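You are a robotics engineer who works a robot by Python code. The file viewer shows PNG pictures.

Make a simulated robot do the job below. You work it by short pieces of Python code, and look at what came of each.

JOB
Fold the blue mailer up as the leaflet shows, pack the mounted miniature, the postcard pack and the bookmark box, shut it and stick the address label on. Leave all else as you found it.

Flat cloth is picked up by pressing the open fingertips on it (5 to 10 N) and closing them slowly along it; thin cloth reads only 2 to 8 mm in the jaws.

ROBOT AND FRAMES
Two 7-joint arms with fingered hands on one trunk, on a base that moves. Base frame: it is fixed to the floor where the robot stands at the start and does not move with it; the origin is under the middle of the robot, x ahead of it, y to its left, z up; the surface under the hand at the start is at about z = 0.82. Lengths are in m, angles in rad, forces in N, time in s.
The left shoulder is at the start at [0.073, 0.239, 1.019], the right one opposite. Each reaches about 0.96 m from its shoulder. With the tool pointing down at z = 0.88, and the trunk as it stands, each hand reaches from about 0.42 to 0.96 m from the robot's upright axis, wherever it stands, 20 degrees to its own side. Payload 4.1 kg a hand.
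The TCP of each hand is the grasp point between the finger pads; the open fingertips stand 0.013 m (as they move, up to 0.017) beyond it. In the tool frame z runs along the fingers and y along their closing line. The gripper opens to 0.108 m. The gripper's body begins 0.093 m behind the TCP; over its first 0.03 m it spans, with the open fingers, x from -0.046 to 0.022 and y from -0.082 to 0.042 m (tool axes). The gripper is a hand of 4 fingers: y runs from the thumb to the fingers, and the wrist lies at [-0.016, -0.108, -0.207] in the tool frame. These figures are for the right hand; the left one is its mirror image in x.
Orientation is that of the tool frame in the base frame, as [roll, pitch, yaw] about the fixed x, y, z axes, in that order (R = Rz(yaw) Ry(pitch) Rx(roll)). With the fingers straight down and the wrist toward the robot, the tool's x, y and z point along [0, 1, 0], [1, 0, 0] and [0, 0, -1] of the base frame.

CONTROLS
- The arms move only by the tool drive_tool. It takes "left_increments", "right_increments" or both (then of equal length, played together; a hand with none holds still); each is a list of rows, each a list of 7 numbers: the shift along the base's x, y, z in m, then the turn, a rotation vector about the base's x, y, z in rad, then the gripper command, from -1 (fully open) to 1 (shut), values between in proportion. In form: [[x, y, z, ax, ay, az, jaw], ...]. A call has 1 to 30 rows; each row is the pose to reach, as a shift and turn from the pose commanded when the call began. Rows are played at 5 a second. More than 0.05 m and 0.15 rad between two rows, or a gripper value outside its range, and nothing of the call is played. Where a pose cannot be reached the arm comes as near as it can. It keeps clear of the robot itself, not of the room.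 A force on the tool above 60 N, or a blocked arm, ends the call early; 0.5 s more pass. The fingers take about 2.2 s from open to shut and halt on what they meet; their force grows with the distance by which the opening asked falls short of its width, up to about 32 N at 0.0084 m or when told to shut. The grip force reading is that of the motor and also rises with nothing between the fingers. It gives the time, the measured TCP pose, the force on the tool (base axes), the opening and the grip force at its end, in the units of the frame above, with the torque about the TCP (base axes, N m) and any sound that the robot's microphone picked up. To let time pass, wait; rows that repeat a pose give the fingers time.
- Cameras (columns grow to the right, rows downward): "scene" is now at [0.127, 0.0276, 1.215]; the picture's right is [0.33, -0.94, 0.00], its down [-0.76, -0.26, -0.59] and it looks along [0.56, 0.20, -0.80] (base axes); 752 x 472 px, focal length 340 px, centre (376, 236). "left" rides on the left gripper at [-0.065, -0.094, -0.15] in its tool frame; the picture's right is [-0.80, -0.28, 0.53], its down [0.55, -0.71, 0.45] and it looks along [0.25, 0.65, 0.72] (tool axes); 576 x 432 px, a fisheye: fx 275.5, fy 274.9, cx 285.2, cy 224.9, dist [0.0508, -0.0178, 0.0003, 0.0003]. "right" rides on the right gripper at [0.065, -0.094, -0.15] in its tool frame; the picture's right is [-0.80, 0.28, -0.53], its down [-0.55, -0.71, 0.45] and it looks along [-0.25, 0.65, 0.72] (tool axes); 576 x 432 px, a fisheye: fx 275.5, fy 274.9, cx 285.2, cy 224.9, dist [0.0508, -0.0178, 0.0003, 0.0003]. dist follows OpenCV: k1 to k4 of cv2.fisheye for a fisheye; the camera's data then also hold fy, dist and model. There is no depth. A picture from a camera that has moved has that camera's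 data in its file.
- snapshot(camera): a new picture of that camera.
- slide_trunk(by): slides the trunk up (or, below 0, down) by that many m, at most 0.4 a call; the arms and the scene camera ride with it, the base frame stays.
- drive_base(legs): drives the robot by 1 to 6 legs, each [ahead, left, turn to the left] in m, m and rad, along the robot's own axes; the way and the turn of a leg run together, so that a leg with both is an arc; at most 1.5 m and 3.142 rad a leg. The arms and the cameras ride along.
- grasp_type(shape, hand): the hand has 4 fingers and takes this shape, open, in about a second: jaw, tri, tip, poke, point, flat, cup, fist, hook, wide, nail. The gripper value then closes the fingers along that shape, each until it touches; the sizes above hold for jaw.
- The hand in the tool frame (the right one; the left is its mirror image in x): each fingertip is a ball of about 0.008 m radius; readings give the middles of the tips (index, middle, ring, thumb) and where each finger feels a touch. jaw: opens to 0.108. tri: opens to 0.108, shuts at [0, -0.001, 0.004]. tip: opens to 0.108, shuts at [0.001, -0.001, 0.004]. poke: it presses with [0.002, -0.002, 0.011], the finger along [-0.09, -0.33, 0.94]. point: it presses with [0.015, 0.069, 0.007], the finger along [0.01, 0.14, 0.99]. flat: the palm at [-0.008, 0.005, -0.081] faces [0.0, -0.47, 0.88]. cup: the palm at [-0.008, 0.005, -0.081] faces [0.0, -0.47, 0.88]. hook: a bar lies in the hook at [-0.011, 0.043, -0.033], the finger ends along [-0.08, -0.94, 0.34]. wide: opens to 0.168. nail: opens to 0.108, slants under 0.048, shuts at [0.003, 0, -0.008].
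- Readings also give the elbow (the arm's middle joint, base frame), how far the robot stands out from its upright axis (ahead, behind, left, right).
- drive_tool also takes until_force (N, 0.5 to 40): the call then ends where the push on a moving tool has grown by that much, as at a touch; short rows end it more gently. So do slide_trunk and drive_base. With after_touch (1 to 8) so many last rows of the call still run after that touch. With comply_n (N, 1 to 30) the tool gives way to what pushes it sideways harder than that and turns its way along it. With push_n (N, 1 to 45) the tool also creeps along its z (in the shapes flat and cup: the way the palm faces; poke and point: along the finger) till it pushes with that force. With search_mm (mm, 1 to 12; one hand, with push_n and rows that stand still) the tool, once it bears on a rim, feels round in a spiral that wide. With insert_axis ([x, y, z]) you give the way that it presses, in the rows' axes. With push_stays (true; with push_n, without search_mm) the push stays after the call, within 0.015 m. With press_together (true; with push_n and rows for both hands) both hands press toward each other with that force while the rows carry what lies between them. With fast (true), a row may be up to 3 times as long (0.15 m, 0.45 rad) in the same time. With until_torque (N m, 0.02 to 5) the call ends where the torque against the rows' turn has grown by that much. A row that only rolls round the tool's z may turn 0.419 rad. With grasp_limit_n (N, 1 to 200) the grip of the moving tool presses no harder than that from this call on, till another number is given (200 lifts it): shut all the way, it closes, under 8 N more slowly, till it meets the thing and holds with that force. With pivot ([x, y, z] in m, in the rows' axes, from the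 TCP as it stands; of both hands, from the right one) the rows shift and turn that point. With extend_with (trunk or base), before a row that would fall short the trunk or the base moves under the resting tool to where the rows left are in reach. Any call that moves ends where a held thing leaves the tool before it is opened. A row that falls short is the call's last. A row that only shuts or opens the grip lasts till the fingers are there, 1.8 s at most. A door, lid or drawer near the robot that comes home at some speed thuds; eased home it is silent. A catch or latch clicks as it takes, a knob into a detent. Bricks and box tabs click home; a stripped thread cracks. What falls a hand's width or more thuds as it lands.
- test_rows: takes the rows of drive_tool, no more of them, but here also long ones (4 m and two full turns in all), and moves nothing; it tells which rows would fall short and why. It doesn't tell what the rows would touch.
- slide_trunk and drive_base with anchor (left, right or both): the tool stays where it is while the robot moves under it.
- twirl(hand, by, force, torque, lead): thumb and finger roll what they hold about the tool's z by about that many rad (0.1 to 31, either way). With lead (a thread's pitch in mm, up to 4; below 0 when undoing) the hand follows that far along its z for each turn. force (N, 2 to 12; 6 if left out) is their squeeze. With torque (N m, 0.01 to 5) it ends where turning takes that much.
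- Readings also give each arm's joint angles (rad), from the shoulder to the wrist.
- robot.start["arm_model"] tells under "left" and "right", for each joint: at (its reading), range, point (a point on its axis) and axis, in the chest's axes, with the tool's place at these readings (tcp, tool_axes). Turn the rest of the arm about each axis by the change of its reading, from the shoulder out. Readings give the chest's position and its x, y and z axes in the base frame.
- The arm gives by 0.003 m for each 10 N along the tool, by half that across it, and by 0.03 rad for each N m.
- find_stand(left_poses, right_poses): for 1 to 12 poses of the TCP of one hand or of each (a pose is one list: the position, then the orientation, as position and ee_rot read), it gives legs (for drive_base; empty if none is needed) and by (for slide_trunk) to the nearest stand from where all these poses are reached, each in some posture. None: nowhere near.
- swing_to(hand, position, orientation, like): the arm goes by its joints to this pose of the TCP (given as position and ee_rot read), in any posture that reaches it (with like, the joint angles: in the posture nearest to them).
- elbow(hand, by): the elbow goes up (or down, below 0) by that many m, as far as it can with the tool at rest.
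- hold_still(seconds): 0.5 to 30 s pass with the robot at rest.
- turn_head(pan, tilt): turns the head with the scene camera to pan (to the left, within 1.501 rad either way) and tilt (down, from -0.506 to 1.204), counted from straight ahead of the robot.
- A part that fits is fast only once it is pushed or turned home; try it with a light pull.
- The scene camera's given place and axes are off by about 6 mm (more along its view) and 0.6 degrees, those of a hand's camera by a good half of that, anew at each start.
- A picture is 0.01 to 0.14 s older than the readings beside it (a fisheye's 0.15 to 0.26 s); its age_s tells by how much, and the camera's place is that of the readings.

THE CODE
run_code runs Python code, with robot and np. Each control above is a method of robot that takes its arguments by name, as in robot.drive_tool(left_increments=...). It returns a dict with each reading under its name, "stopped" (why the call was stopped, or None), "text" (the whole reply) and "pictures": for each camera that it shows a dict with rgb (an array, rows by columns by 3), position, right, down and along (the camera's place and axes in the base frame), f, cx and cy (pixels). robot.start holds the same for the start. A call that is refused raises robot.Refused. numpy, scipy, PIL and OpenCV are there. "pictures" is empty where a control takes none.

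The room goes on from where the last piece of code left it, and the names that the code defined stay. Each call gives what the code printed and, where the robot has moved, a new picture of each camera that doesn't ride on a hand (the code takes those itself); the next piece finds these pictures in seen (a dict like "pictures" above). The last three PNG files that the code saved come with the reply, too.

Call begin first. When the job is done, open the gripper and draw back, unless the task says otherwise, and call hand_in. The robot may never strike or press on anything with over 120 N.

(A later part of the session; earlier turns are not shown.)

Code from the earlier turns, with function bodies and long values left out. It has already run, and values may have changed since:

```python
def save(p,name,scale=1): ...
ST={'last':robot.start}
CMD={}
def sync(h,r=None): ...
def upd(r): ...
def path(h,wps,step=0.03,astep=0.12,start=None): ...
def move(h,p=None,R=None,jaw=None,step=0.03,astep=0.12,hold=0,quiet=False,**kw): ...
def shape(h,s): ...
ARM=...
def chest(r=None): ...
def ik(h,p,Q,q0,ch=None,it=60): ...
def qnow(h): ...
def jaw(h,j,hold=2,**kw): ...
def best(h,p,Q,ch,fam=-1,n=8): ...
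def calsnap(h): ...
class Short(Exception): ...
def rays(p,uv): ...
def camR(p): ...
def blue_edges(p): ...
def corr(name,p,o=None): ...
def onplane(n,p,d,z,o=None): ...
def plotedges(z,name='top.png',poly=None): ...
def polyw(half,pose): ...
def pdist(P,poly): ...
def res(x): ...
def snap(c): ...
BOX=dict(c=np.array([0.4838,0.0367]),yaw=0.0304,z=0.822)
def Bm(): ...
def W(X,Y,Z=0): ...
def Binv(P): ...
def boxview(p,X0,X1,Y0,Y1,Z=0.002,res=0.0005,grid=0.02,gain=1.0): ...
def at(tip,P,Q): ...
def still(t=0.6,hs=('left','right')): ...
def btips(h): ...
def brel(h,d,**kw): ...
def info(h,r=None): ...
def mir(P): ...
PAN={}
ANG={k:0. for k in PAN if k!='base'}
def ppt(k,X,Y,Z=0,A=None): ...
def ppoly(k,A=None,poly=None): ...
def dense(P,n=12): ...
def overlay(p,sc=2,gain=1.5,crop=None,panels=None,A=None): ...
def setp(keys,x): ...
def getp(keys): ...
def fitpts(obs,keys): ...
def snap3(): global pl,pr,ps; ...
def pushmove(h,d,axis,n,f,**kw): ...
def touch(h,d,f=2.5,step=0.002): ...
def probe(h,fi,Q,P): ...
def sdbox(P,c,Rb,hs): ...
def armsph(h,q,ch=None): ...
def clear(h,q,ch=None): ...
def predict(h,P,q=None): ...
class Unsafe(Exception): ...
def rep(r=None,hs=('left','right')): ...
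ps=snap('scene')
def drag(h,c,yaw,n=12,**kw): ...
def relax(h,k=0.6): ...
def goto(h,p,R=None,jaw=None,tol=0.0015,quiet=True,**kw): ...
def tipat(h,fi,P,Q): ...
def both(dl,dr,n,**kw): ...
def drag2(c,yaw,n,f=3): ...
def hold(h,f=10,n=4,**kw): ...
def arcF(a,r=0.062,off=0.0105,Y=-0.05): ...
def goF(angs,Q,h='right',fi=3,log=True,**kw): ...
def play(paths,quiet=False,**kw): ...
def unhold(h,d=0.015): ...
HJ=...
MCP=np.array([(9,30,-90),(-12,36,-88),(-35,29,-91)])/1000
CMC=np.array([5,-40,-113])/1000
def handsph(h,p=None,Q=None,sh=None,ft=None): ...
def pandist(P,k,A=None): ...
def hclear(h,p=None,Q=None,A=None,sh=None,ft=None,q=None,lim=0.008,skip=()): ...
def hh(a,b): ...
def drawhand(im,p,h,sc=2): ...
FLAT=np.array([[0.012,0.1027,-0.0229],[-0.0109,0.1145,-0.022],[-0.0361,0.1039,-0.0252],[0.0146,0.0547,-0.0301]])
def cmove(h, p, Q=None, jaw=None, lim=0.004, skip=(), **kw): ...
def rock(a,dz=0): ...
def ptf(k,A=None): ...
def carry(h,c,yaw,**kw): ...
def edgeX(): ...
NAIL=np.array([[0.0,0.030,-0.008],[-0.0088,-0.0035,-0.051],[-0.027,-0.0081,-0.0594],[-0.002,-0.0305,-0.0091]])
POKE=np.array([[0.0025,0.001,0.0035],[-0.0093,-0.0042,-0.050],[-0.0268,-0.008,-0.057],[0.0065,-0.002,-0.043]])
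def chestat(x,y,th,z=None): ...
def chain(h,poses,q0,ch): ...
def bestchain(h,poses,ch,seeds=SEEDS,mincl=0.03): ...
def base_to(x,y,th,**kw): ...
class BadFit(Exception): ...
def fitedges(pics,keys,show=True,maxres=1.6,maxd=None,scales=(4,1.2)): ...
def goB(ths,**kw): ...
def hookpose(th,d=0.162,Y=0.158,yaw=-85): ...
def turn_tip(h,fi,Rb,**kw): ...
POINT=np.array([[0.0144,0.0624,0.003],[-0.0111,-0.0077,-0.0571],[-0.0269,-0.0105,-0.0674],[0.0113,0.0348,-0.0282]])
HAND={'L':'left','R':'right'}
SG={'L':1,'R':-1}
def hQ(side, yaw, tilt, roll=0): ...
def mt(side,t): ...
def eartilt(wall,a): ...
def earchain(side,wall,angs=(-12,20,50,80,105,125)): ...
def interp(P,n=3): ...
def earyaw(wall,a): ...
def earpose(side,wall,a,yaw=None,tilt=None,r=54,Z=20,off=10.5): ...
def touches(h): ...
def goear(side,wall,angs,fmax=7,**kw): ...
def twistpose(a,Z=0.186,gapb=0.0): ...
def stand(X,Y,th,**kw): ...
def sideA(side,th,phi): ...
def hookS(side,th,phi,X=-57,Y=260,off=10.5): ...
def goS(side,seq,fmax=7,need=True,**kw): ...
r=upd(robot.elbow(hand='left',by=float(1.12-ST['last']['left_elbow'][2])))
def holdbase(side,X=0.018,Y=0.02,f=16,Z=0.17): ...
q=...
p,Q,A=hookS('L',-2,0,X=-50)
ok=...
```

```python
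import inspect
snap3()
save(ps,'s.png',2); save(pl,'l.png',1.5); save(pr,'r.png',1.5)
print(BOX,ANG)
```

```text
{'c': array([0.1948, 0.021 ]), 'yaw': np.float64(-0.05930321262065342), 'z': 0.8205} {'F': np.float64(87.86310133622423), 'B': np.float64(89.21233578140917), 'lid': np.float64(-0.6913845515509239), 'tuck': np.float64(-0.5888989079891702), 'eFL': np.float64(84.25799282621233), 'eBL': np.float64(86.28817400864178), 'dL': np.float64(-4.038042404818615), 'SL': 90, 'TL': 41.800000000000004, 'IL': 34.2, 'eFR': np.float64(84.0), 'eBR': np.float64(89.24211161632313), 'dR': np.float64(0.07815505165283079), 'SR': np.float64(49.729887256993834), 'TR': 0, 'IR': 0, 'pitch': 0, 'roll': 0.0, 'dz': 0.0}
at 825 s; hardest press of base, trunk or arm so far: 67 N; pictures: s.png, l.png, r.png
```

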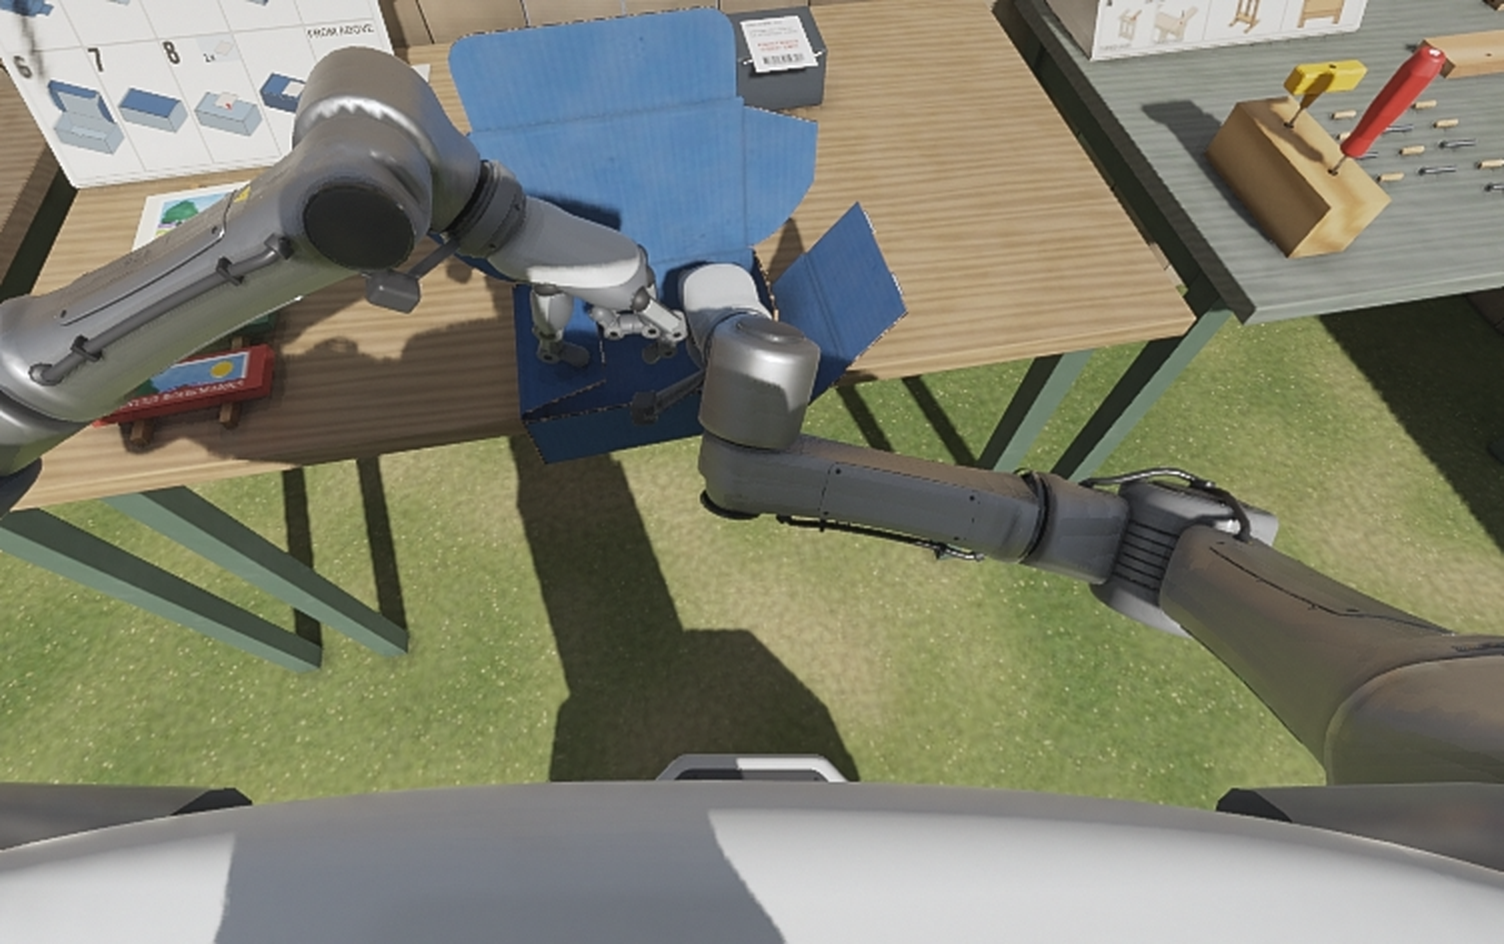

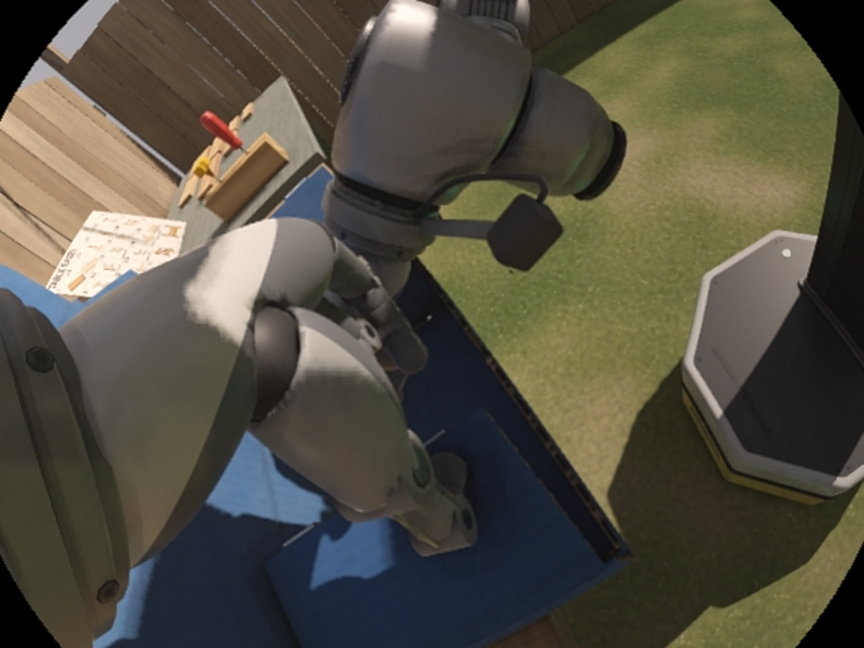

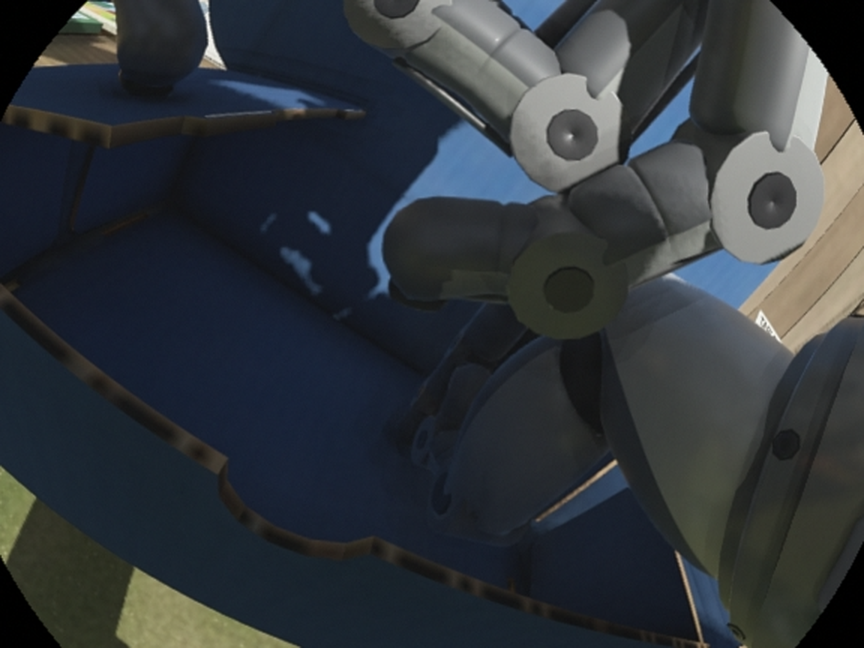

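```python
print(PAN); print(HJ,MCP,CMC); print(NAIL,POKE,POINT,FLAT)
info('left'); info('right'); print(btips('left'),btips('right'))
```

```text
{'base': (None, None, None, [(-77, -121), (-77, 121), (77, 121), (77, -121)]), 'F': ('base', (-77, 0), (0, 1, 0), [(-77, -118), (-152.5, -118), (-152.5, -11), (-146, -8), (-142.5, 0), (-146, 8), (-152.5, 11), (-152.5, 118), (-77, 118)]), 'B': ('base', (77, 0), (0, -1, 0), [(77, -118), (152, -118), (152, 118), (77, 118)]), 'lid': ('B', (152.5, 0), (0, -1, 0), [(152.5, -110), (303, -110), (303, 110), (152.5, 110)]), 'tuck': ('lid', (303, 0), (0, -1, 0), [(303, -104), (357, -104), (368, -100), (373, -90), (373, 90), (368, 100), (357, 104), (303, 104)]), 'eFL': ('F', (0, 118), (1, 0, 0), [(-80, 118), (-150.5, 118), (-147, 166), (-134.5, 191), (-81, 191)]), 'eBL': ('B', (0, 118), (1, 0, 0), [(80, 118), (150.5, 118), (147, 166), (134.5, 191), (81, 191)]), 'dL': ('lid', (0, 110), (1, 0, 0), [(154, 110), (160, 129), (176, 148), (218, 175), (275.5, 175), (298, 110)]), 'SL': ('base', (0, 121), (1, 0, 0), [(-77, 121), (-77, 196), (77, 196), (77, 121)]), 'TL': ('SL', (0, 196), (1, 0, 0), [(-75, 196), (-75, 203), (75, 203), (75, 196)]), 'IL': ('TL', (0, 203), (1, 0, 0), [(-75, 203), (-71.5, 276), (71.5, 276), (75, 203)]), 'eFR': ('F', (0, -118), (-1, 0, 0), [(-80, -118), (-150.5, -118), (-147, -166), (-134.5, -191), (-81, -191)]), 'eBR': ('B', (0, -118), (-1, 0, 0), [(80, -118), (150.5, -118), (147, -166), (134.5, -191), (81, -191)]), 'dR': ('lid', (0, -110), (-1, 0, 0), [(154, -110), (160, -129), (176, -148), (218, -175), (275.5, -175), (298, -110)]), 'SR': ('base', (0, -121), (-1, 0, 0), [(-77, -121), (-77, -196), (77, -196), (77, -121)]), 'TR': ('SR', (0, -196), (-1, 0, 0), [(-75, -196), (-75, -203), (75, -203), (75, -196)]), 'IR': ('TR',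 (0, -203), (-1, 0, 0), [(-75, -203), (-71.5, -276), (71.5, -276), (75, -203)])}
{'jaw': [(10, 44, -36), (9, 54, -12), (-11, 67, -46), (-10, 68, -15), (-33, 62, -50), (-30, 66, -19), (-4, -55, -54), (-6, -62, -20)], 'jawshut': [(10, 25, -35), (9, 15, -12), (-11, 45, -38), (-10, 24, -11), (-33, 42, -42), (-30, 23, -15), (3, -30, -52), (2, -20, -19)], 'nail': [(6, 54, -41), (2, 44, -16), (-10, 35, -35), (-9, 3, -36), (-30, 30, -42), (-28, 0, -43), (0, -53, -54), (-1, -57, -19)], 'poke': [(6, 11, -37), (4, 3, -12), (-10, 35, -35), (-9, 3, -36), (-30, 30, -42), (-28, 0, -43), (8, -57, -57), (8, -30, -28)], 'point': [(12, 44, -36), (13, 54, -11), (-10, 30, -35), (-10, 0, -38), (-30, 28, -42), (-28, -2, -45), (12, -26, -54), (12, 4, -26)], 'flat': [(11, 68, -52), (12, 90, -33), (-11, 78, -58), (-11, 101, -36), (-35, 70, -58), (-36, 92, -37), (14, -3, -67), (14, 30, -42)]} [[ 0.009  0.03  -0.09 ]
 [-0.012  0.036 -0.088]
 [-0.035  0.029 -0.091]] [ 0.005 -0.04  -0.113]
[[ 0.      0.03   -0.008 ]
 [-0.0088 -0.0035 -0.051 ]
 [-0.027  -0.0081 -0.0594]
 [-0.002  -0.0305 -0.0091]] [[ 0.0025  0.001   0.0035]
 [-0.0093 -0.0042 -0.05  ]
 [-0.0268 -0.008  -0.057 ]
 [ 0.0065 -0.002  -0.043 ]] [[ 0.0144  0.0624  0.003 ]
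 [-0.0111 -0.0077 -0.0571]
 [-0.0269 -0.0105 -0.0674]
 [ 0.0113  0.0348 -0.0282]] [[ 0.012   0.1027 -0.0229]
 [-0.0109  0.1145 -0.022 ]
 [-0.0361  0.1039 -0.0252]
 [ 0.0146  0.0547 -0.0301]]
L [-53.8  32.4  96.7] F [0.37, 0.85, 1.31] idx [-58.5   2.  104.9] th [-49.   61.7 107.3] touch [None, None, None, [-0.0028, -0.0257, 0.0001]] None
R [ 21.5 -54.4  12.1] F [3.72, -0.24, 16.9] idx [ 17.7 -51.    9.6] th [  2.  -48.8  53.2] touch [[0.0055, -0.0027, 0.0105], None, None, None] None
[[-58.5   2.  104.9]
 [-43.8  34.8 147.2]
 [-26.4  36.1 156.4]
 [-49.   61.7 107.3]] [[ 17.7 -51.    9.6]
 [ -0.1 -64.7  58.7]
 [ -7.  -81.6  64.6]
 [  2.  -48.8  53.2]]
at 825 s; hardest press of base, trunk or arm so far: 67 N; pictures: none, as the robot has not moved
```

```python
oh=handsph('right')
for phi in (76,85,95,105,115):
  for X,Y,tilt in ((-50,260,None),(-45,255,10),(-40,252,12)):
    A=sideA('L',90,phi); P=ppt('IL',X,Y,-10.5,A); t=np.interp(90+phi,[0,40,110,190],[30,28,14,-6]) if tilt is None else tilt
    Q=hQ('L',98,t); p=tipat('left',3,P,Q)
    print(phi,X,Y,round(t),np.round(Binv(p)*1000),hh(handsph('left',p,Q),oh),hclear('left',p,Q,A))
print(qnow('left'),qnow('right'))
```

```text
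76 -50 260 0 [-55.  34.  95.] (11, 'idx1', 'palm') {'IL': (0, 'th3')}
76 -45 255 10 [-50.  38.  99.] (24, 'idx2', 'palm') {'IL': (0, 'th3')}
76 -40 252 12 [-45.  41.  99.] (29, 'idx2', 'palm') {'IL': (0, 'th3')}
85 -50 260 -2 [-55.  31.  84.] (4, 'idx1', 'palm') {'IL': (0, 'th3')}
85 -45 255 10 [-50.  34.  91.] (19, 'idx2', 'palm') {'IL': (0, 'th3')}
85 -40 252 12 [-45.  37.  91.] (24, 'idx2', 'palm') {'IL': (0, 'th3')}
95 -50 260 -5 [-55.  29.  73.] (2, 'idx1', 'th1') {'IL': (0, 'th3')}
95 -45 255 10 [-50.  32.  81.] (14, 'idx1', 'palm') {'IL': (0, 'th3')}
95 -40 252 12 [-45.  35.  82.] (20, 'idx1', 'palm') {'IL': (0, 'th3')}
105 -50 260 -6 [-55.  29.  61.] (2, 'idx1', 'th1') {'F': (6, 'idx2'), 'IL': (0, 'th3')}
105 -45 255 10 [-50.  31.  71.] (13, 'idx1', 'palm') {'IL': (-4, 'th2')}
105 -40 252 12 [-45.  34.  73.] (18, 'idx1', 'palm') {'IL': (-5, 'th2')}
115 -50 260 -6 [-55.  31.  51.] (3, 'idx1', 'th1') {'F': (4, 'idx2'), 'IL': (-1, 'th2')}
115 -45 255 10 [-50.  33.  61.] (14, 'idx1', 'th1') {'IL': (-9, 'th2')}
115 -40 252 12 [-45.  35.  64.] (18, 'idx1', 'th1') {'IL': (-10, 'th2')}
[ 0.71   0.908 -0.705  2.274  1.388 -1.258 -0.211] [ 0.63   0.354 -1.171  1.906 -0.225 -1.367  1.244]
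at 825 s; hardest press of base, trunk or arm so far: 67 N; pictures: none, as the robot has not moved
```

```python
def pressI(side,phi,X,Y,t,th=90):
    h=HAND[side]; A=sideA(side,th,phi); P=ppt('I'+side,X,SG[side]*Y,-10.5,A); Q=hQ(side,98,t); p=tipat(h,3,P,Q)
    r=move(h,p,Q,step=0.01,astep=0.08,hold=2,quiet=True); F=np.array(r[h+'_mean force'])@Bm(); n=ptf('I'+side,A)[0][:,2]
    print(th,phi,'Fn',round(-F@n,2),'F',F.round(1),'tip',btips(h)[3],touches(h)); ANG.update(A); return F
for phi,X,Y,t in ((80,-48,259,4),(87,-46,258,7),(95,-45,257,8),(103,-44,257,8)):
    F=pressI('L',phi,X,Y,t)
    if np.linalg.norm(F)>6: break
snap3(); save(overlay(pr,1.5,panels=['SL','TL','IL','F','B']),'r.png'); save(overlay(ps,3,crop=(200,80,480,260),panels=['SL','TL','IL','F','B']),'s.png'); save(pl,'l.png',1.5)
```

```text
90 80 Fn 2.02 F [-0.6 -0.2  2.1] tip [-47.5  61.3 101.6] [3]
90 87 Fn 2.25 F [-0.8  0.2  2.2] tip [-45.   63.3  96.4] [3]
90 95 Fn 1.67 F [-0.8  0.6  1.7] tip [-44.   63.5  87.9] [3]
90 103 Fn 1.46 F [-0.2  0.5  1.6] tip [-43.6  59.7  78.8] [3]
at 829 s; hardest press of base, trunk or arm so far: 67 N; pictures: scene, r.png, s.png, l.png
```

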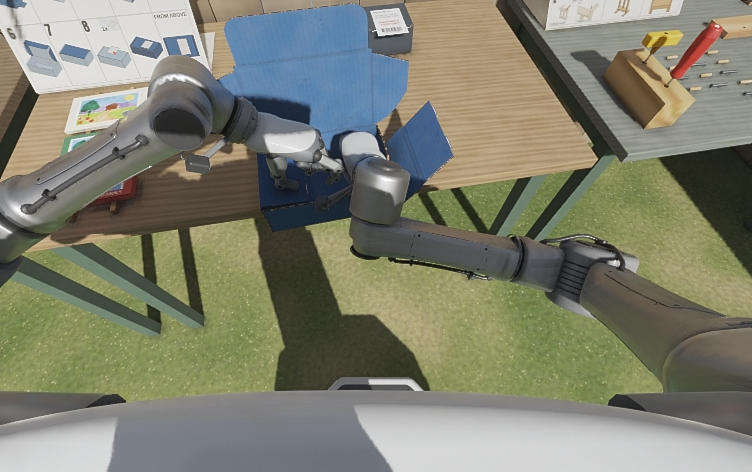

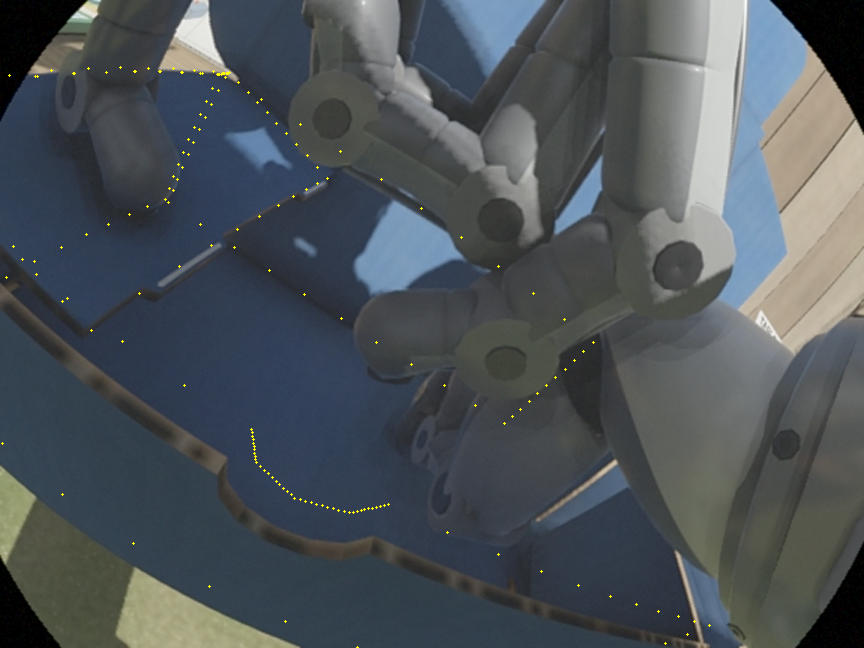

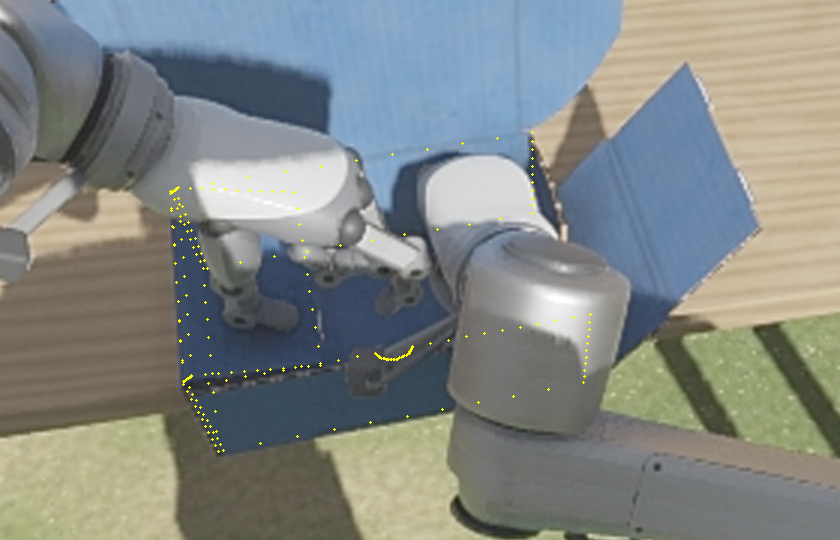

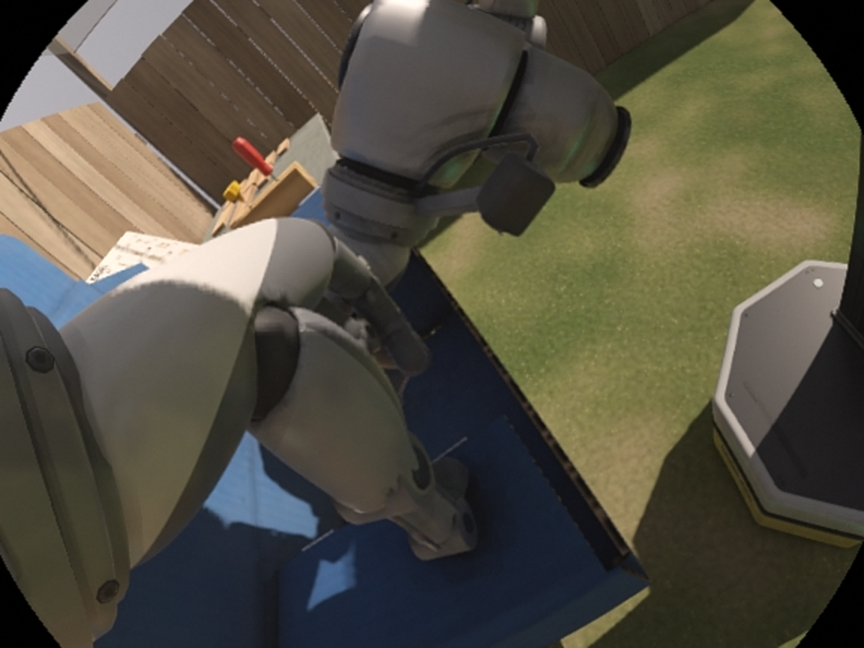

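```python
for phi,X,Y,t in ((90,-46,258,7),(76,-50,260,2)):
    pressI('L',phi,X,Y,t)
for th,phi in [(88,62),(82,52),(74,45),(66,40),(58,35),(50,30),(44,26)]:
    ok=goS('L',[(th,phi)],need=False,X=-50)
    if not ok or not touches('left'): print('free at',th,phi); break
snap3(); save(pr,'r.png',1.5); save(ps,'s.png',2); save(pl,'l.png',1.5)
```

```text
90 90 Fn 0.86 F [0.2 0.2 0.9] tip [-47.8  58.6  93.6] [3]
90 76 Fn 0.72 F [0.2 0.2 0.7] tip [-51.5  60.8 104.3] [3]
88 62 Fn 0.41 F [0.4 0.5 0.2] tip [-49.7  75.5 120.1] [3]
82 52 Fn 0.39 F [-0.3  0.3  0.3] tip [-51.   95.2 129.3] [3]
74 45 Fn 0.78 F [-0.   0.9  0.1] tip [-51.3 120.5 135.6] []
free at 74 45
at 834 s; hardest press of base, trunk or arm so far: 67 N; pictures: scene, r.png, s.png, l.png
```

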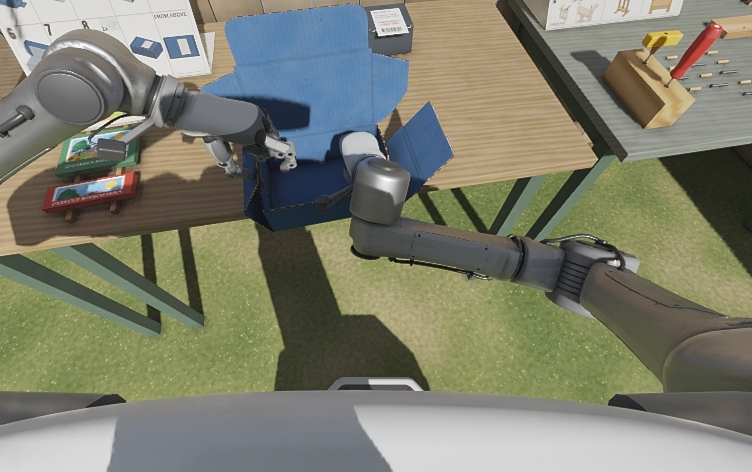

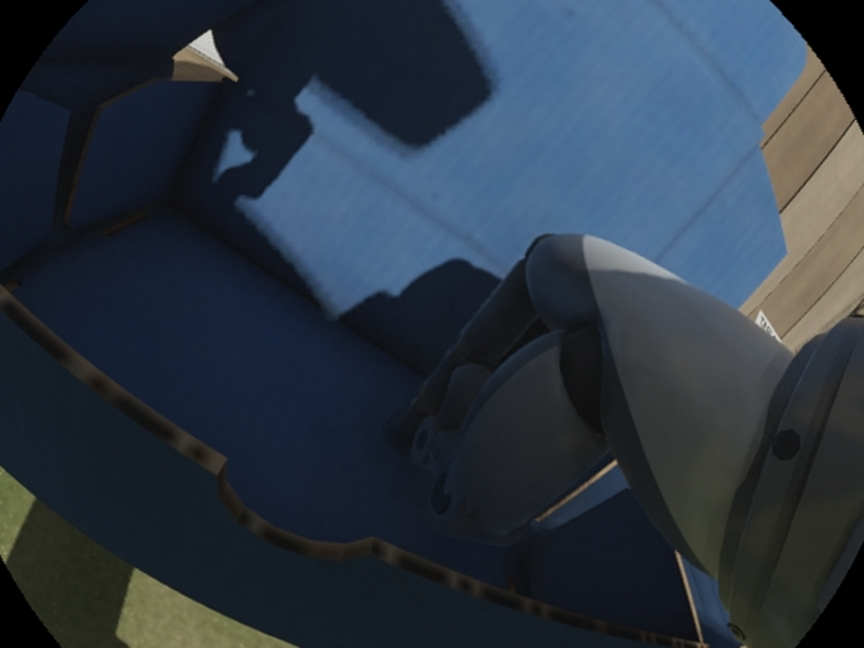

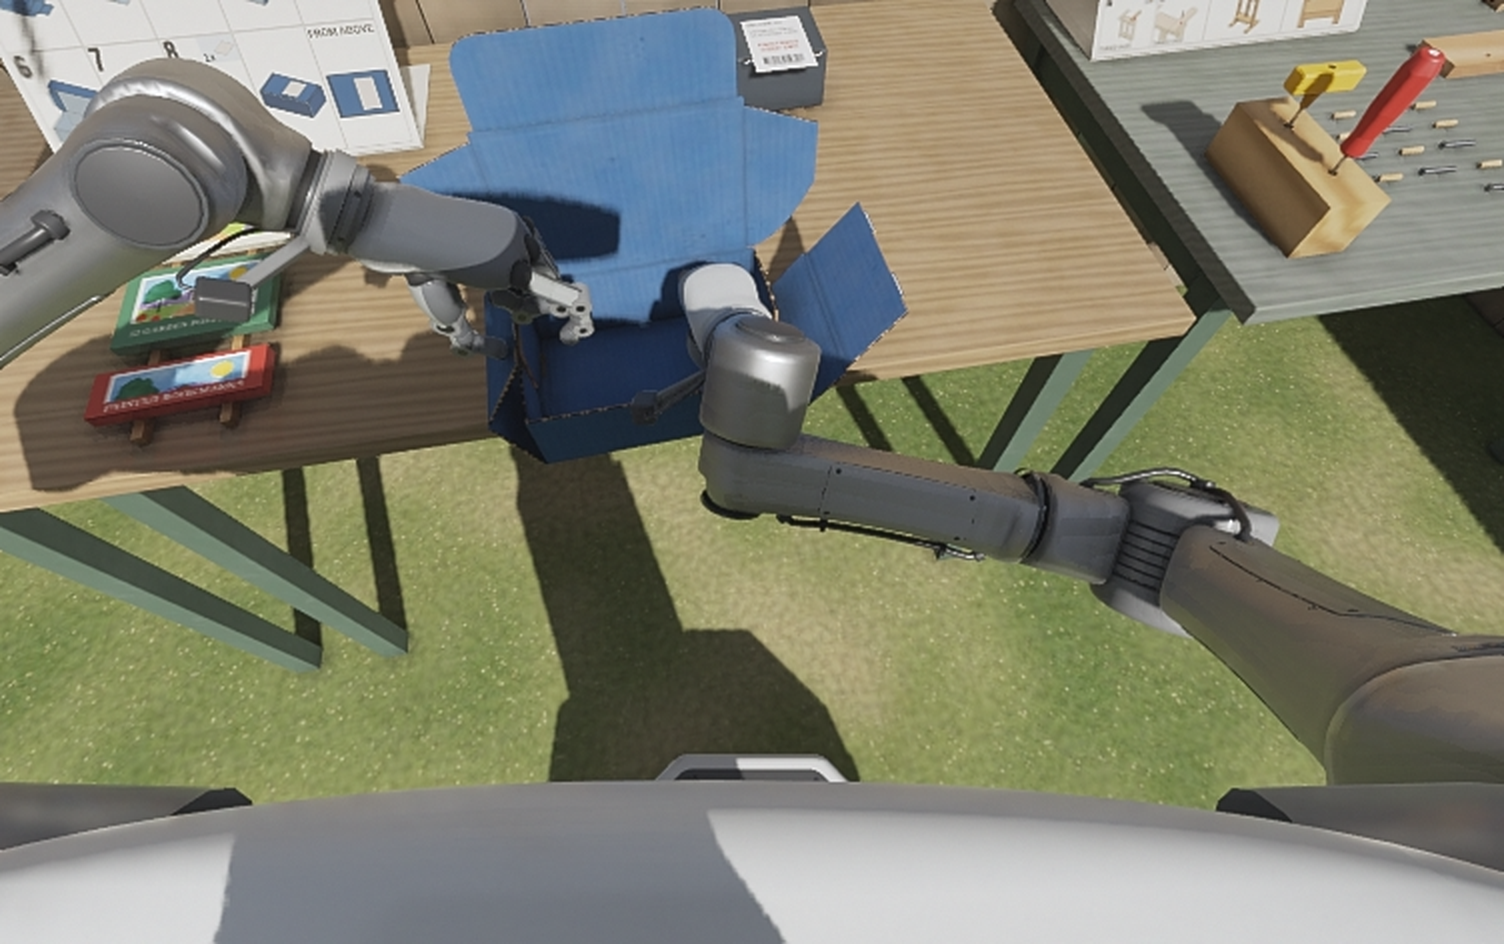

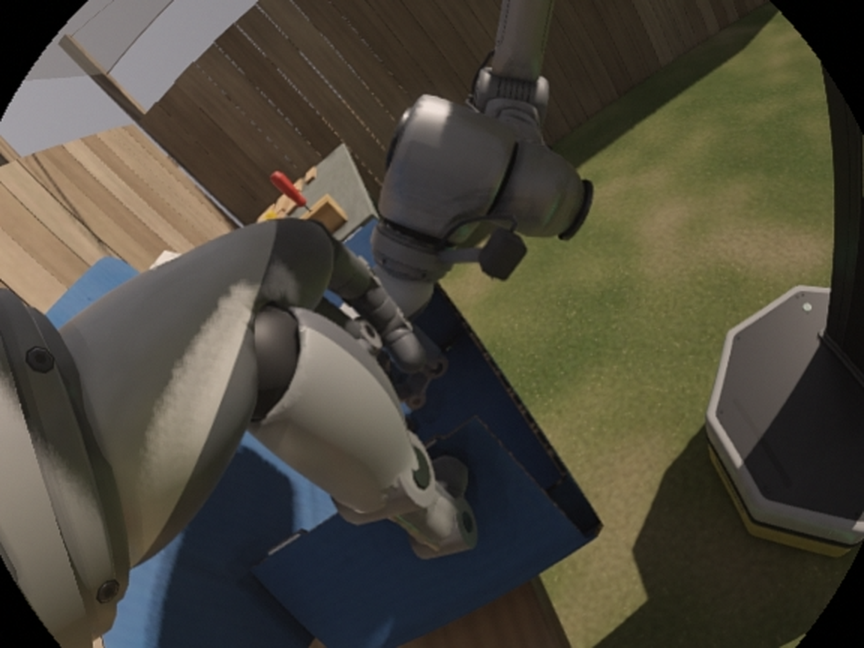

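```python
for th,phi in [(66,42),(58,40),(50,38),(44,34)]:
    goS('L',[(th,phi)],need=False,X=-50)
ANG.update(SL=52,TL=22,IL=18)
snap3(); save(overlay(pl,1.5,panels=['SL','TL','IL']),'l.png'); save(overlay(ps,3,crop=(120,80,480,260),panels=['SL','TL','IL','F','B']),'s.png')
print(btips('left'))
```

```text
66 42 Fn 0.4 F [ 0.1  0.4 -0. ] tip [-47.5 143.2 134.9] []
58 40 Fn -0.47 F [-0.4 -0.4 -0.2] tip [-49.3 161.9 130.3] []
50 38 Fn -0.01 F [-0.6  0.   1.1] tip [-49.7 183.1 121.7] [0]
44 34 Fn 0.52 F [ 0.2  0.5 -0.3] tip [-50.7 198.  111.6] []
[[-52.4 140.8 131.9]
 [-43.7 186.8 159.5]
 [-26.8 193.6 166.9]
 [-50.7 198.  111.6]]
at 839 s; hardest press of base, trunk or arm so far: 67 N; pictures: scene, l.png, s.png
```

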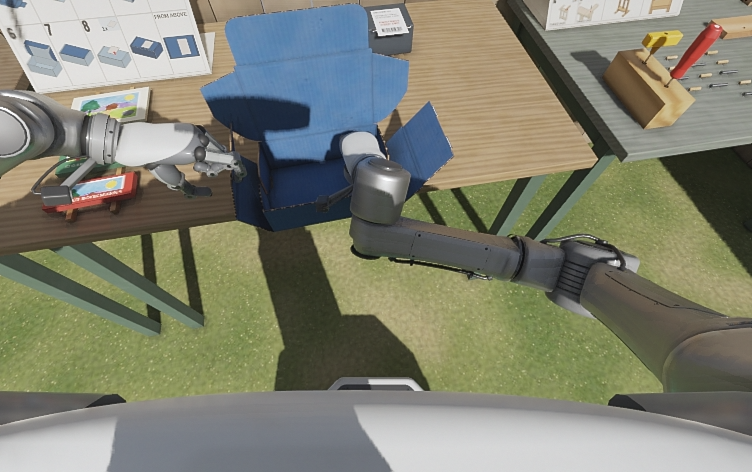

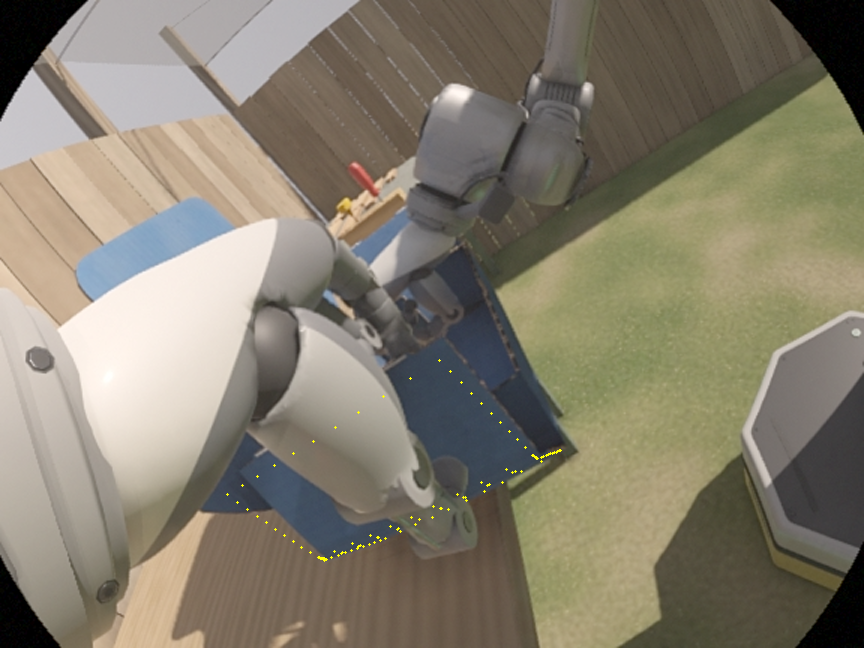

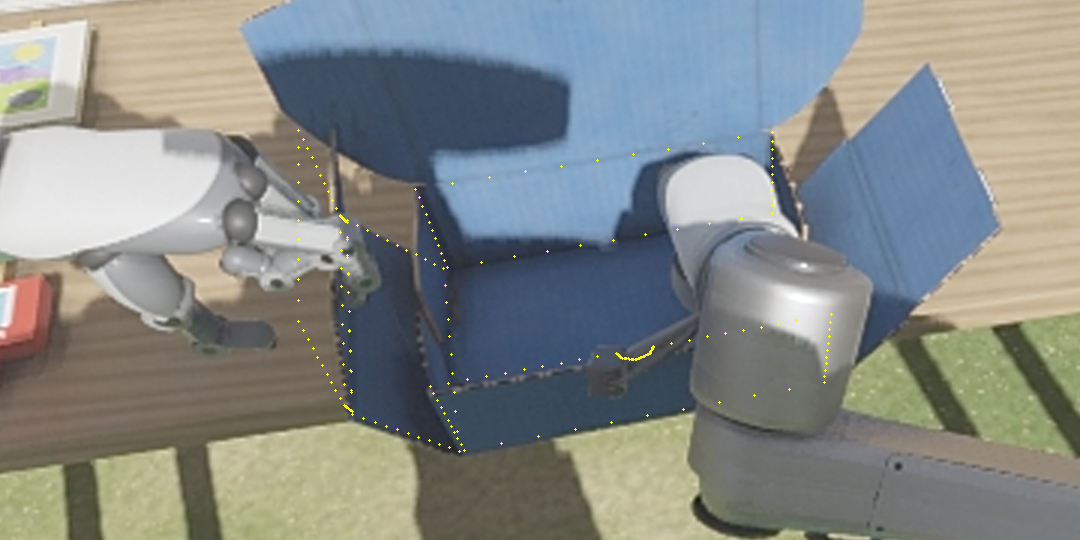

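```python
p,Q=CMD['left']
move('left',p+Bm()@np.array([0,-0.012,0.012]),Q,quiet=True,step=0.01)
move('left',p+Bm()@np.array([0,-0.012,0.06]),Q,quiet=True,step=0.02)
move('left',p+Bm()@np.array([0,0.06,0.07]),Q,quiet=True,hold=2)
ANG.update(SL=50,TL=30,IL=28)
snap3()
try: fitedges([ps,pl],['SL','TL','IL'])
except BadFit as e: print(e)
save(overlay(pl,1.5,panels=['SL','TL','IL']),'l.png'); save(overlay(ps,3,crop=(120,80,480,260),panels=['SL','TL','IL','F','B']),'s.png')
print(btips('left'),qnow('left'))
```

```text
{'SL': 56.2, 'TL': 30.0, 'IL': 28.0} med res 0.6
[[-52.5 201.2 200.1]
 [-43.3 248.6 227.8]
 [-26.4 255.4 235.2]
 [-50.2 259.8 179.9]] [ 0.07   1.332  0.091  2.227  2.124 -1.056 -0.766]
at 842 s; hardest press of base, trunk or arm so far: 67 N; pictures: scene, l.png, s.png
```

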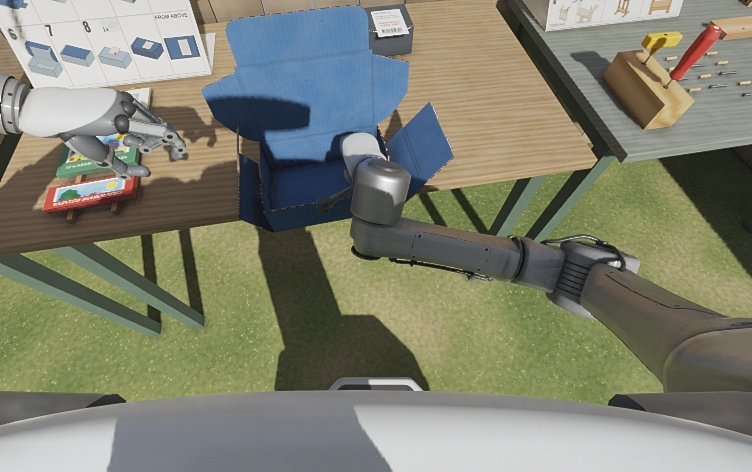

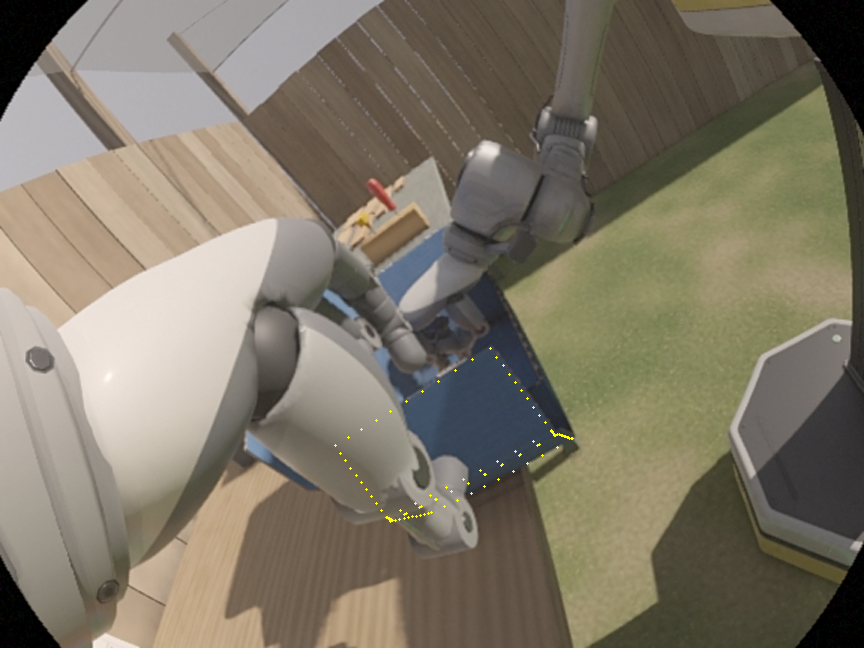

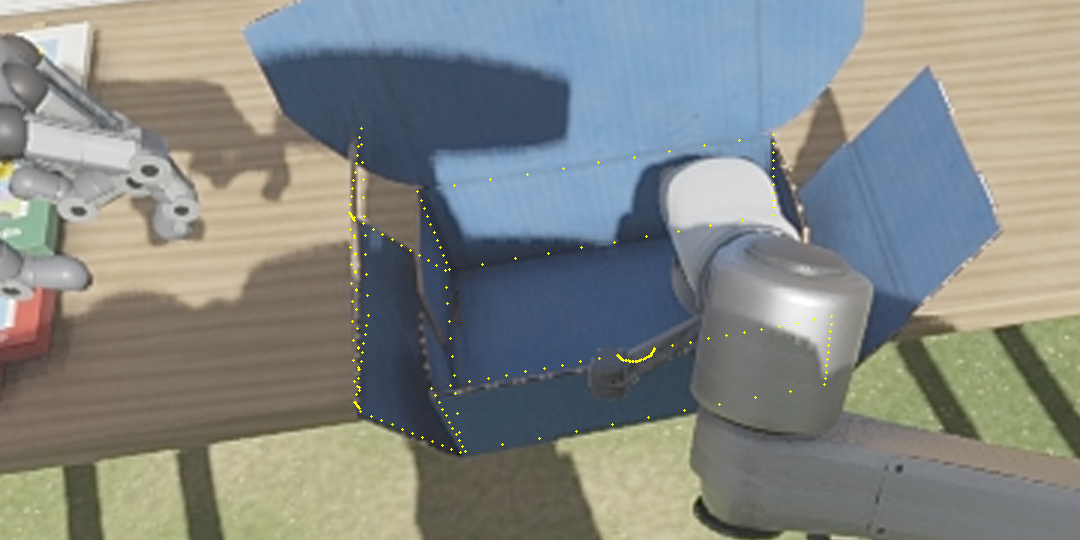

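```python
shape('left','jaw'); sync('left')
def j_of(op): return float(np.clip(1-2*op/108,-1,1))
r=jaw('left',j_of(80),hold=4); print(r['left_opening'],np.array(r['left_fingertips']))
def jawft(op):
    g=op/108.; a=np.array([[9,61,4],[-10,62,4],[-28,62,0],[-7,-61,2]])/1000; b=np.array([[9,8,4],[-10,8,4],[-28,8,0],[1,-9,3]])/1000
    f=a*g+b*(1-g); f[:,2]+=0.003*4*g*(1-g); return f
print(jawft(80))
def rollpose(side,th,phi,X=-6,r=58,Zt=None,tilt=35,op=80,yaw=90,toff=10.5):
    s=SG[side]; A=sideA(side,th,min(phi,180))
    if phi>120: 
        A['T'+side]=np.interp(phi,[120,180],[66,90]); A['I'+side]=phi-A['T'+side]
    Pf=ppt('I'+side,X,s*(203+r),-9.5,A)
    if Zt is not None:
        Pt=ppt('S'+side,X,s*(121+Zt),-toff,A); d=Binv(Pf)-Binv(Pt); tilt=np.degrees(np.arctan2(d[2],-s*d[1])); op=np.hypot(d[1],d[2])*1000-16
    Q=hQ(side,yaw,tilt); ft=jawft(max(op,0)); m=np.array([1 if side=='R' else -1,1,1])
    tip=ft[1]*m; tip[0]=0
    return Pf-Q@tip,Q,op,A,tilt,ft
SEQ=[(56,58,None),(65,62,None),(75,66,None),(85,72,None),(90,80,None),(90,90,None),(90,100,38),(90,110,36),(90,120,34),(90,135,32),(90,150,28),(90,165,24),(90,180,20)]
oh=handsph('right'); P=[]
for th,phi,Zt in SEQ:
    p,Q,op,A,t,ft=rollpose('L',th,phi,Zt=Zt); P.append((p,Q,0))
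    print(th,phi,np.round(Binv(p)*1000),round(t),round(op),hh(handsph('left',p,Q,'jaw',ft),oh),hclear('left',p,Q,A,'jaw',ft))
PP=path('left',[(p,Q,None) for p,Q,_ in P]); 
for q,e in predict('left',PP)[::3]: print(q.round(2),round(e,4),clear('left',q))
```

```text
Traceback (most recent call last):
  File "code95", line 4, in <module>
    r=jaw('left',j_of(80),hold=4); print(r['left_opening'],np.array(r['left_fingertips']))
                                         ~^^^^^^^^^^^^^^^^
KeyError: 'left_opening'
at 844 s; hardest press of base, trunk or arm so far: 67 N; pictures: scene
```

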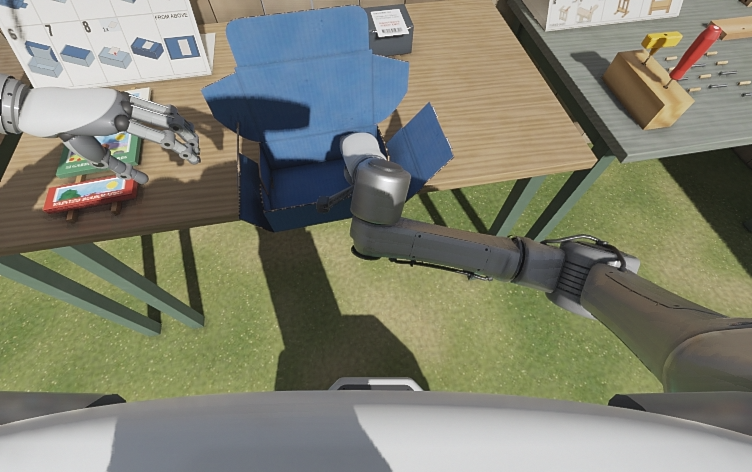

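```python
r=ST['last']; print([k for k in r if k.startswith('left')]); print(r['text'])
def jawft(op):
    g=op/108.; a=np.array([[9,61,4],[-10,62,4],[-28,62,0],[-7,-61,2]])/1000; b=np.array([[9,8,4],[-10,8,4],[-28,8,0],[1,-9,3]])/1000
    f=a*g+b*(1-g); f[:,2]+=0.003*4*g*(1-g); return f
print(jawft(80))
def rollpose(side,th,phi,X=-6,r=58,Zt=None,tilt=35,op=80,yaw=90,toff=10.5):
    s=SG[side]; A=sideA(side,th,min(phi,180))
    if phi>120: 
        A['T'+side]=np.interp(phi,[120,180],[66,90]); A['I'+side]=phi-A['T'+side]
    Pf=ppt('I'+side,X,s*(203+r),-9.5,A)
    if Zt is not None:
        Pt=ppt('S'+side,X,s*(121+Zt),-toff,A); d=Binv(Pf)-Binv(Pt); tilt=np.degrees(np.arctan2(d[2],-s*d[1])); op=np.hypot(d[1],d[2])*1000-16
    Q=hQ(side,yaw,tilt); ft=jawft(max(op,0)); m=np.array([1 if side=='R' else -1,1,1])
    tip=ft[1]*m; tip[0]=0
    return Pf-Q@tip,Q,op,A,tilt,ft
SEQ=[(56,58,None),(65,62,None),(75,66,None),(85,72,None),(90,80,None),(90,90,None),(90,100,38),(90,110,36),(90,120,34),(90,135,32),(90,150,28),(90,165,24),(90,180,20)]
oh=handsph('right'); P=[]
for th,phi,Zt in SEQ:
    p,Q,op,A,t,ft=rollpose('L',th,phi,Zt=Zt); P.append((p,Q,0))
    print(th,phi,np.round(Binv(p)*1000),round(t),round(op),hh(handsph('left',p,Q,'jaw',ft),oh),hclear('left',p,Q,A,'jaw',ft))
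PP=path('left',[(p,Q,None) for p,Q,_ in P]); 
for q,e in predict('left',PP)[::3]: print(q.round(2),round(e,4),clear('left',q))
```

```text
['left_position', 'left_ee_rot', 'left_force', 'left_mean force', 'left_torque', 'left_finger_gap', 'left_finger_force', 'left_shape', 'left_fingertips', 'left_joint angles', 'left_elbow', "left joints allow a turn about the tool's z of"]
t: 844.5
left_position: [0.1558, 0.251, 1.0022]
left_ee_rot: [2.783, -0.001, -0.047]
left_force: [-0.4, 0.0, 0.5]
left_mean force: [-0.07, -0.12, 0.05]
left_torque: [0.0, -0.02, -0.01]
left_finger_gap: 0.0811
left_finger_force: 0.1
left_shape: jaw
left_fingertips: [[-0.0079, 0.0486, 0.0039], [0.0102, 0.0476, 0.0043], [0.0278, 0.0491, -0.0006], [0.005, -0.0479, 0.0027]]
left_joint angles: [0.072, 1.332, 0.091, 2.227, 2.122, -1.056, -0.764]
left_elbow: [-0.0812, 0.6422, 1.1157]
right_position: [0.2129, -0.0347, 0.8326]
right_ee_rot: [2.786, -0.005, 1.507]
right_force: [5.0, 1.0, 16.1]
right_mean force: [4.76, 1.16, 15.57]
right_still pressing with: 16
right_torque: [0.13, -0.06, 0.0]
right_finger_gap: 0.0
right_finger_force: 0.1
right_shape: poke
right_fingertips: [[0.0034, -0.0044, 0.001], [-0.0102, -0.0038, -0.0512], [-0.0271, -0.008, -0.0592], [0.0057, -0.0038, -0.0453]]
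right_touch: [[0.0071, -0.0035, 0.0094], -, -, -]
right_joint angles: [0.627, 0.358, -1.171, 1.902, -0.225, -1.36, 1.248]
right_elbow: [-0.1506, -0.311, 0.9096]
left joints allow a turn about the tool's z of: [2.967, -0.698]
trunk travel left (down, up): [-0.704, 0.236]
robot x, y, heading: [-0.366, 0.0847, -0.276]
stands out: [0.626, 0.289, 0.693, 0.383]
chest position: [-0.3617, 0.0885, 1.1977]
chest axes: [[0.9608, -0.2773, -0.0019], [0.2773, 0.9608, -0.0019], [0.0024, 0.0013, 1.0]]
head pan, tilt: [-0.002, 1.051]
hardest press of base, trunk or arm so far: 67 N
stops so far: 1
[[ 0.009   0.0473  0.0063]
 [-0.01    0.048   0.0063]
 [-0.028   0.048   0.0023]
 [-0.0049 -0.0475  0.0046]]
56 58 [ -6. 191. 105.] 35 80 (145, 'idx3', 'cam') {'IL': (0, 'mid3')}
65 62 [ -6. 167. 106.] 35 80 (127, 'idx3', 'cam') {'IL': (0, 'mid3')}
75 66 [ -6. 142. 101.] 35 80 (109, 'idx3', 'cam') {'IL': (0, 'mid3')}
85 72 [ -6. 117.  91.] 35 80 (94, 'idx3', 'cam') {'IL': (0, 'idx3')}
90 80 [ -6. 104.  78.] 35 80 (87, 'mid3', 'palm') {'eFL': (5, 'th3'), 'eBL': (8, 'th3'), 'IL': (0, 'idx3')}
90 90 [ -6. 101.  68.] 35 80 (86, 'mid3', 'palm') {'eFL': (2, 'th3'), 'eBL': (5, 'th3'), 'SL': (5, 'th3'), 'IL': (0, 'idx3')}
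90 100 [-6. 97. 65.] 28 69 (84, 'mid2', 'palm') {'eFL': (-3, 'th3'), 'eBL': (1, 'th3'), 'SL': (1, 'th3'), 'IL': (0, 'idx3')}
90 110 [-6. 97. 59.] 23 65 (84, 'mid2', 'palm') {'eFL': (-3, 'th3'), 'eBL': (1, 'th3'), 'SL': (0, 'th3'), 'IL': (0, 'idx3')}
90 120 [-6. 98. 53.] 18 59 (81, 'mid1', 'palm') {'eFL': (-3, 'th3'), 'eBL': (1, 'th3'), 'SL': (0, 'th3'), 'IL': (0, 'idx3')}
90 135 [ -6. 100.  45.] 10 50 (79, 'mid1', 'palm') {'eFL': (-4, 'th3'), 'eBL': (2, 'th3'), 'SL': (0, 'th3'), 'IL': (0, 'idx3')}
90 150 [ -6. 105.  37.] 3 39 (83, 'mid1', 'palm') {'eFL': (-4, 'th3'), 'eBL': (2, 'th3'), 'SL': (0, 'th3'), 'IL': (0, 'idx3')}
90 165 [ -6. 110.  30.] -3 26 (89, 'mid1', 'idx1') {'eFL': (-4, 'th3'), 'eBL': (3, 'th3'), 'SL': (0, 'th3'), 'IL': (0, 'idx3')}
90 180 [ -6. 117.  25.] -6 11 (93, 'palm', 'cam') {'base': (8, 'mid3'), 'eFL': (-4, 'th3'), 'eBL': (4, 'th3'), 'SL': (1, 'th3'), 'IL': (0, 'idx3')}
[ 0.1   1.25  0.03  2.17  2.11 -1.05 -0.83] 0.0 (np.float64(0.1968585388604701), 'items', 3)
[ 0.15  1.03 -0.06  1.96  2.14 -1.09 -1.05] 0.0 (np.float64(0.10920753412701154), 'items', 2)
[ 0.25  0.96 -0.23  2.03  1.97 -0.96 -0.93] 0.0 (np.float64(0.10825341795911025), 'items', 2)
[ 0.31  0.96 -0.37  2.05  1.8  -0.92 -0.81] 0.0 (np.float64(0.12237716443033766), 'items', 2)
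[ 0.44  1.   -0.53  2.11  1.55 -0.99 -0.56] 0.0 (np.float64(0.13937443446164216), 'table', 3)
[ 0.57  0.99 -0.69  2.13  1.35 -1.16 -0.36] 0.0 (np.float64(0.1458842695234726), 'table', 3)
at 844 s; hardest press of base, trunk or arm so far: 67 N; pictures: none, as the robot has not moved
```

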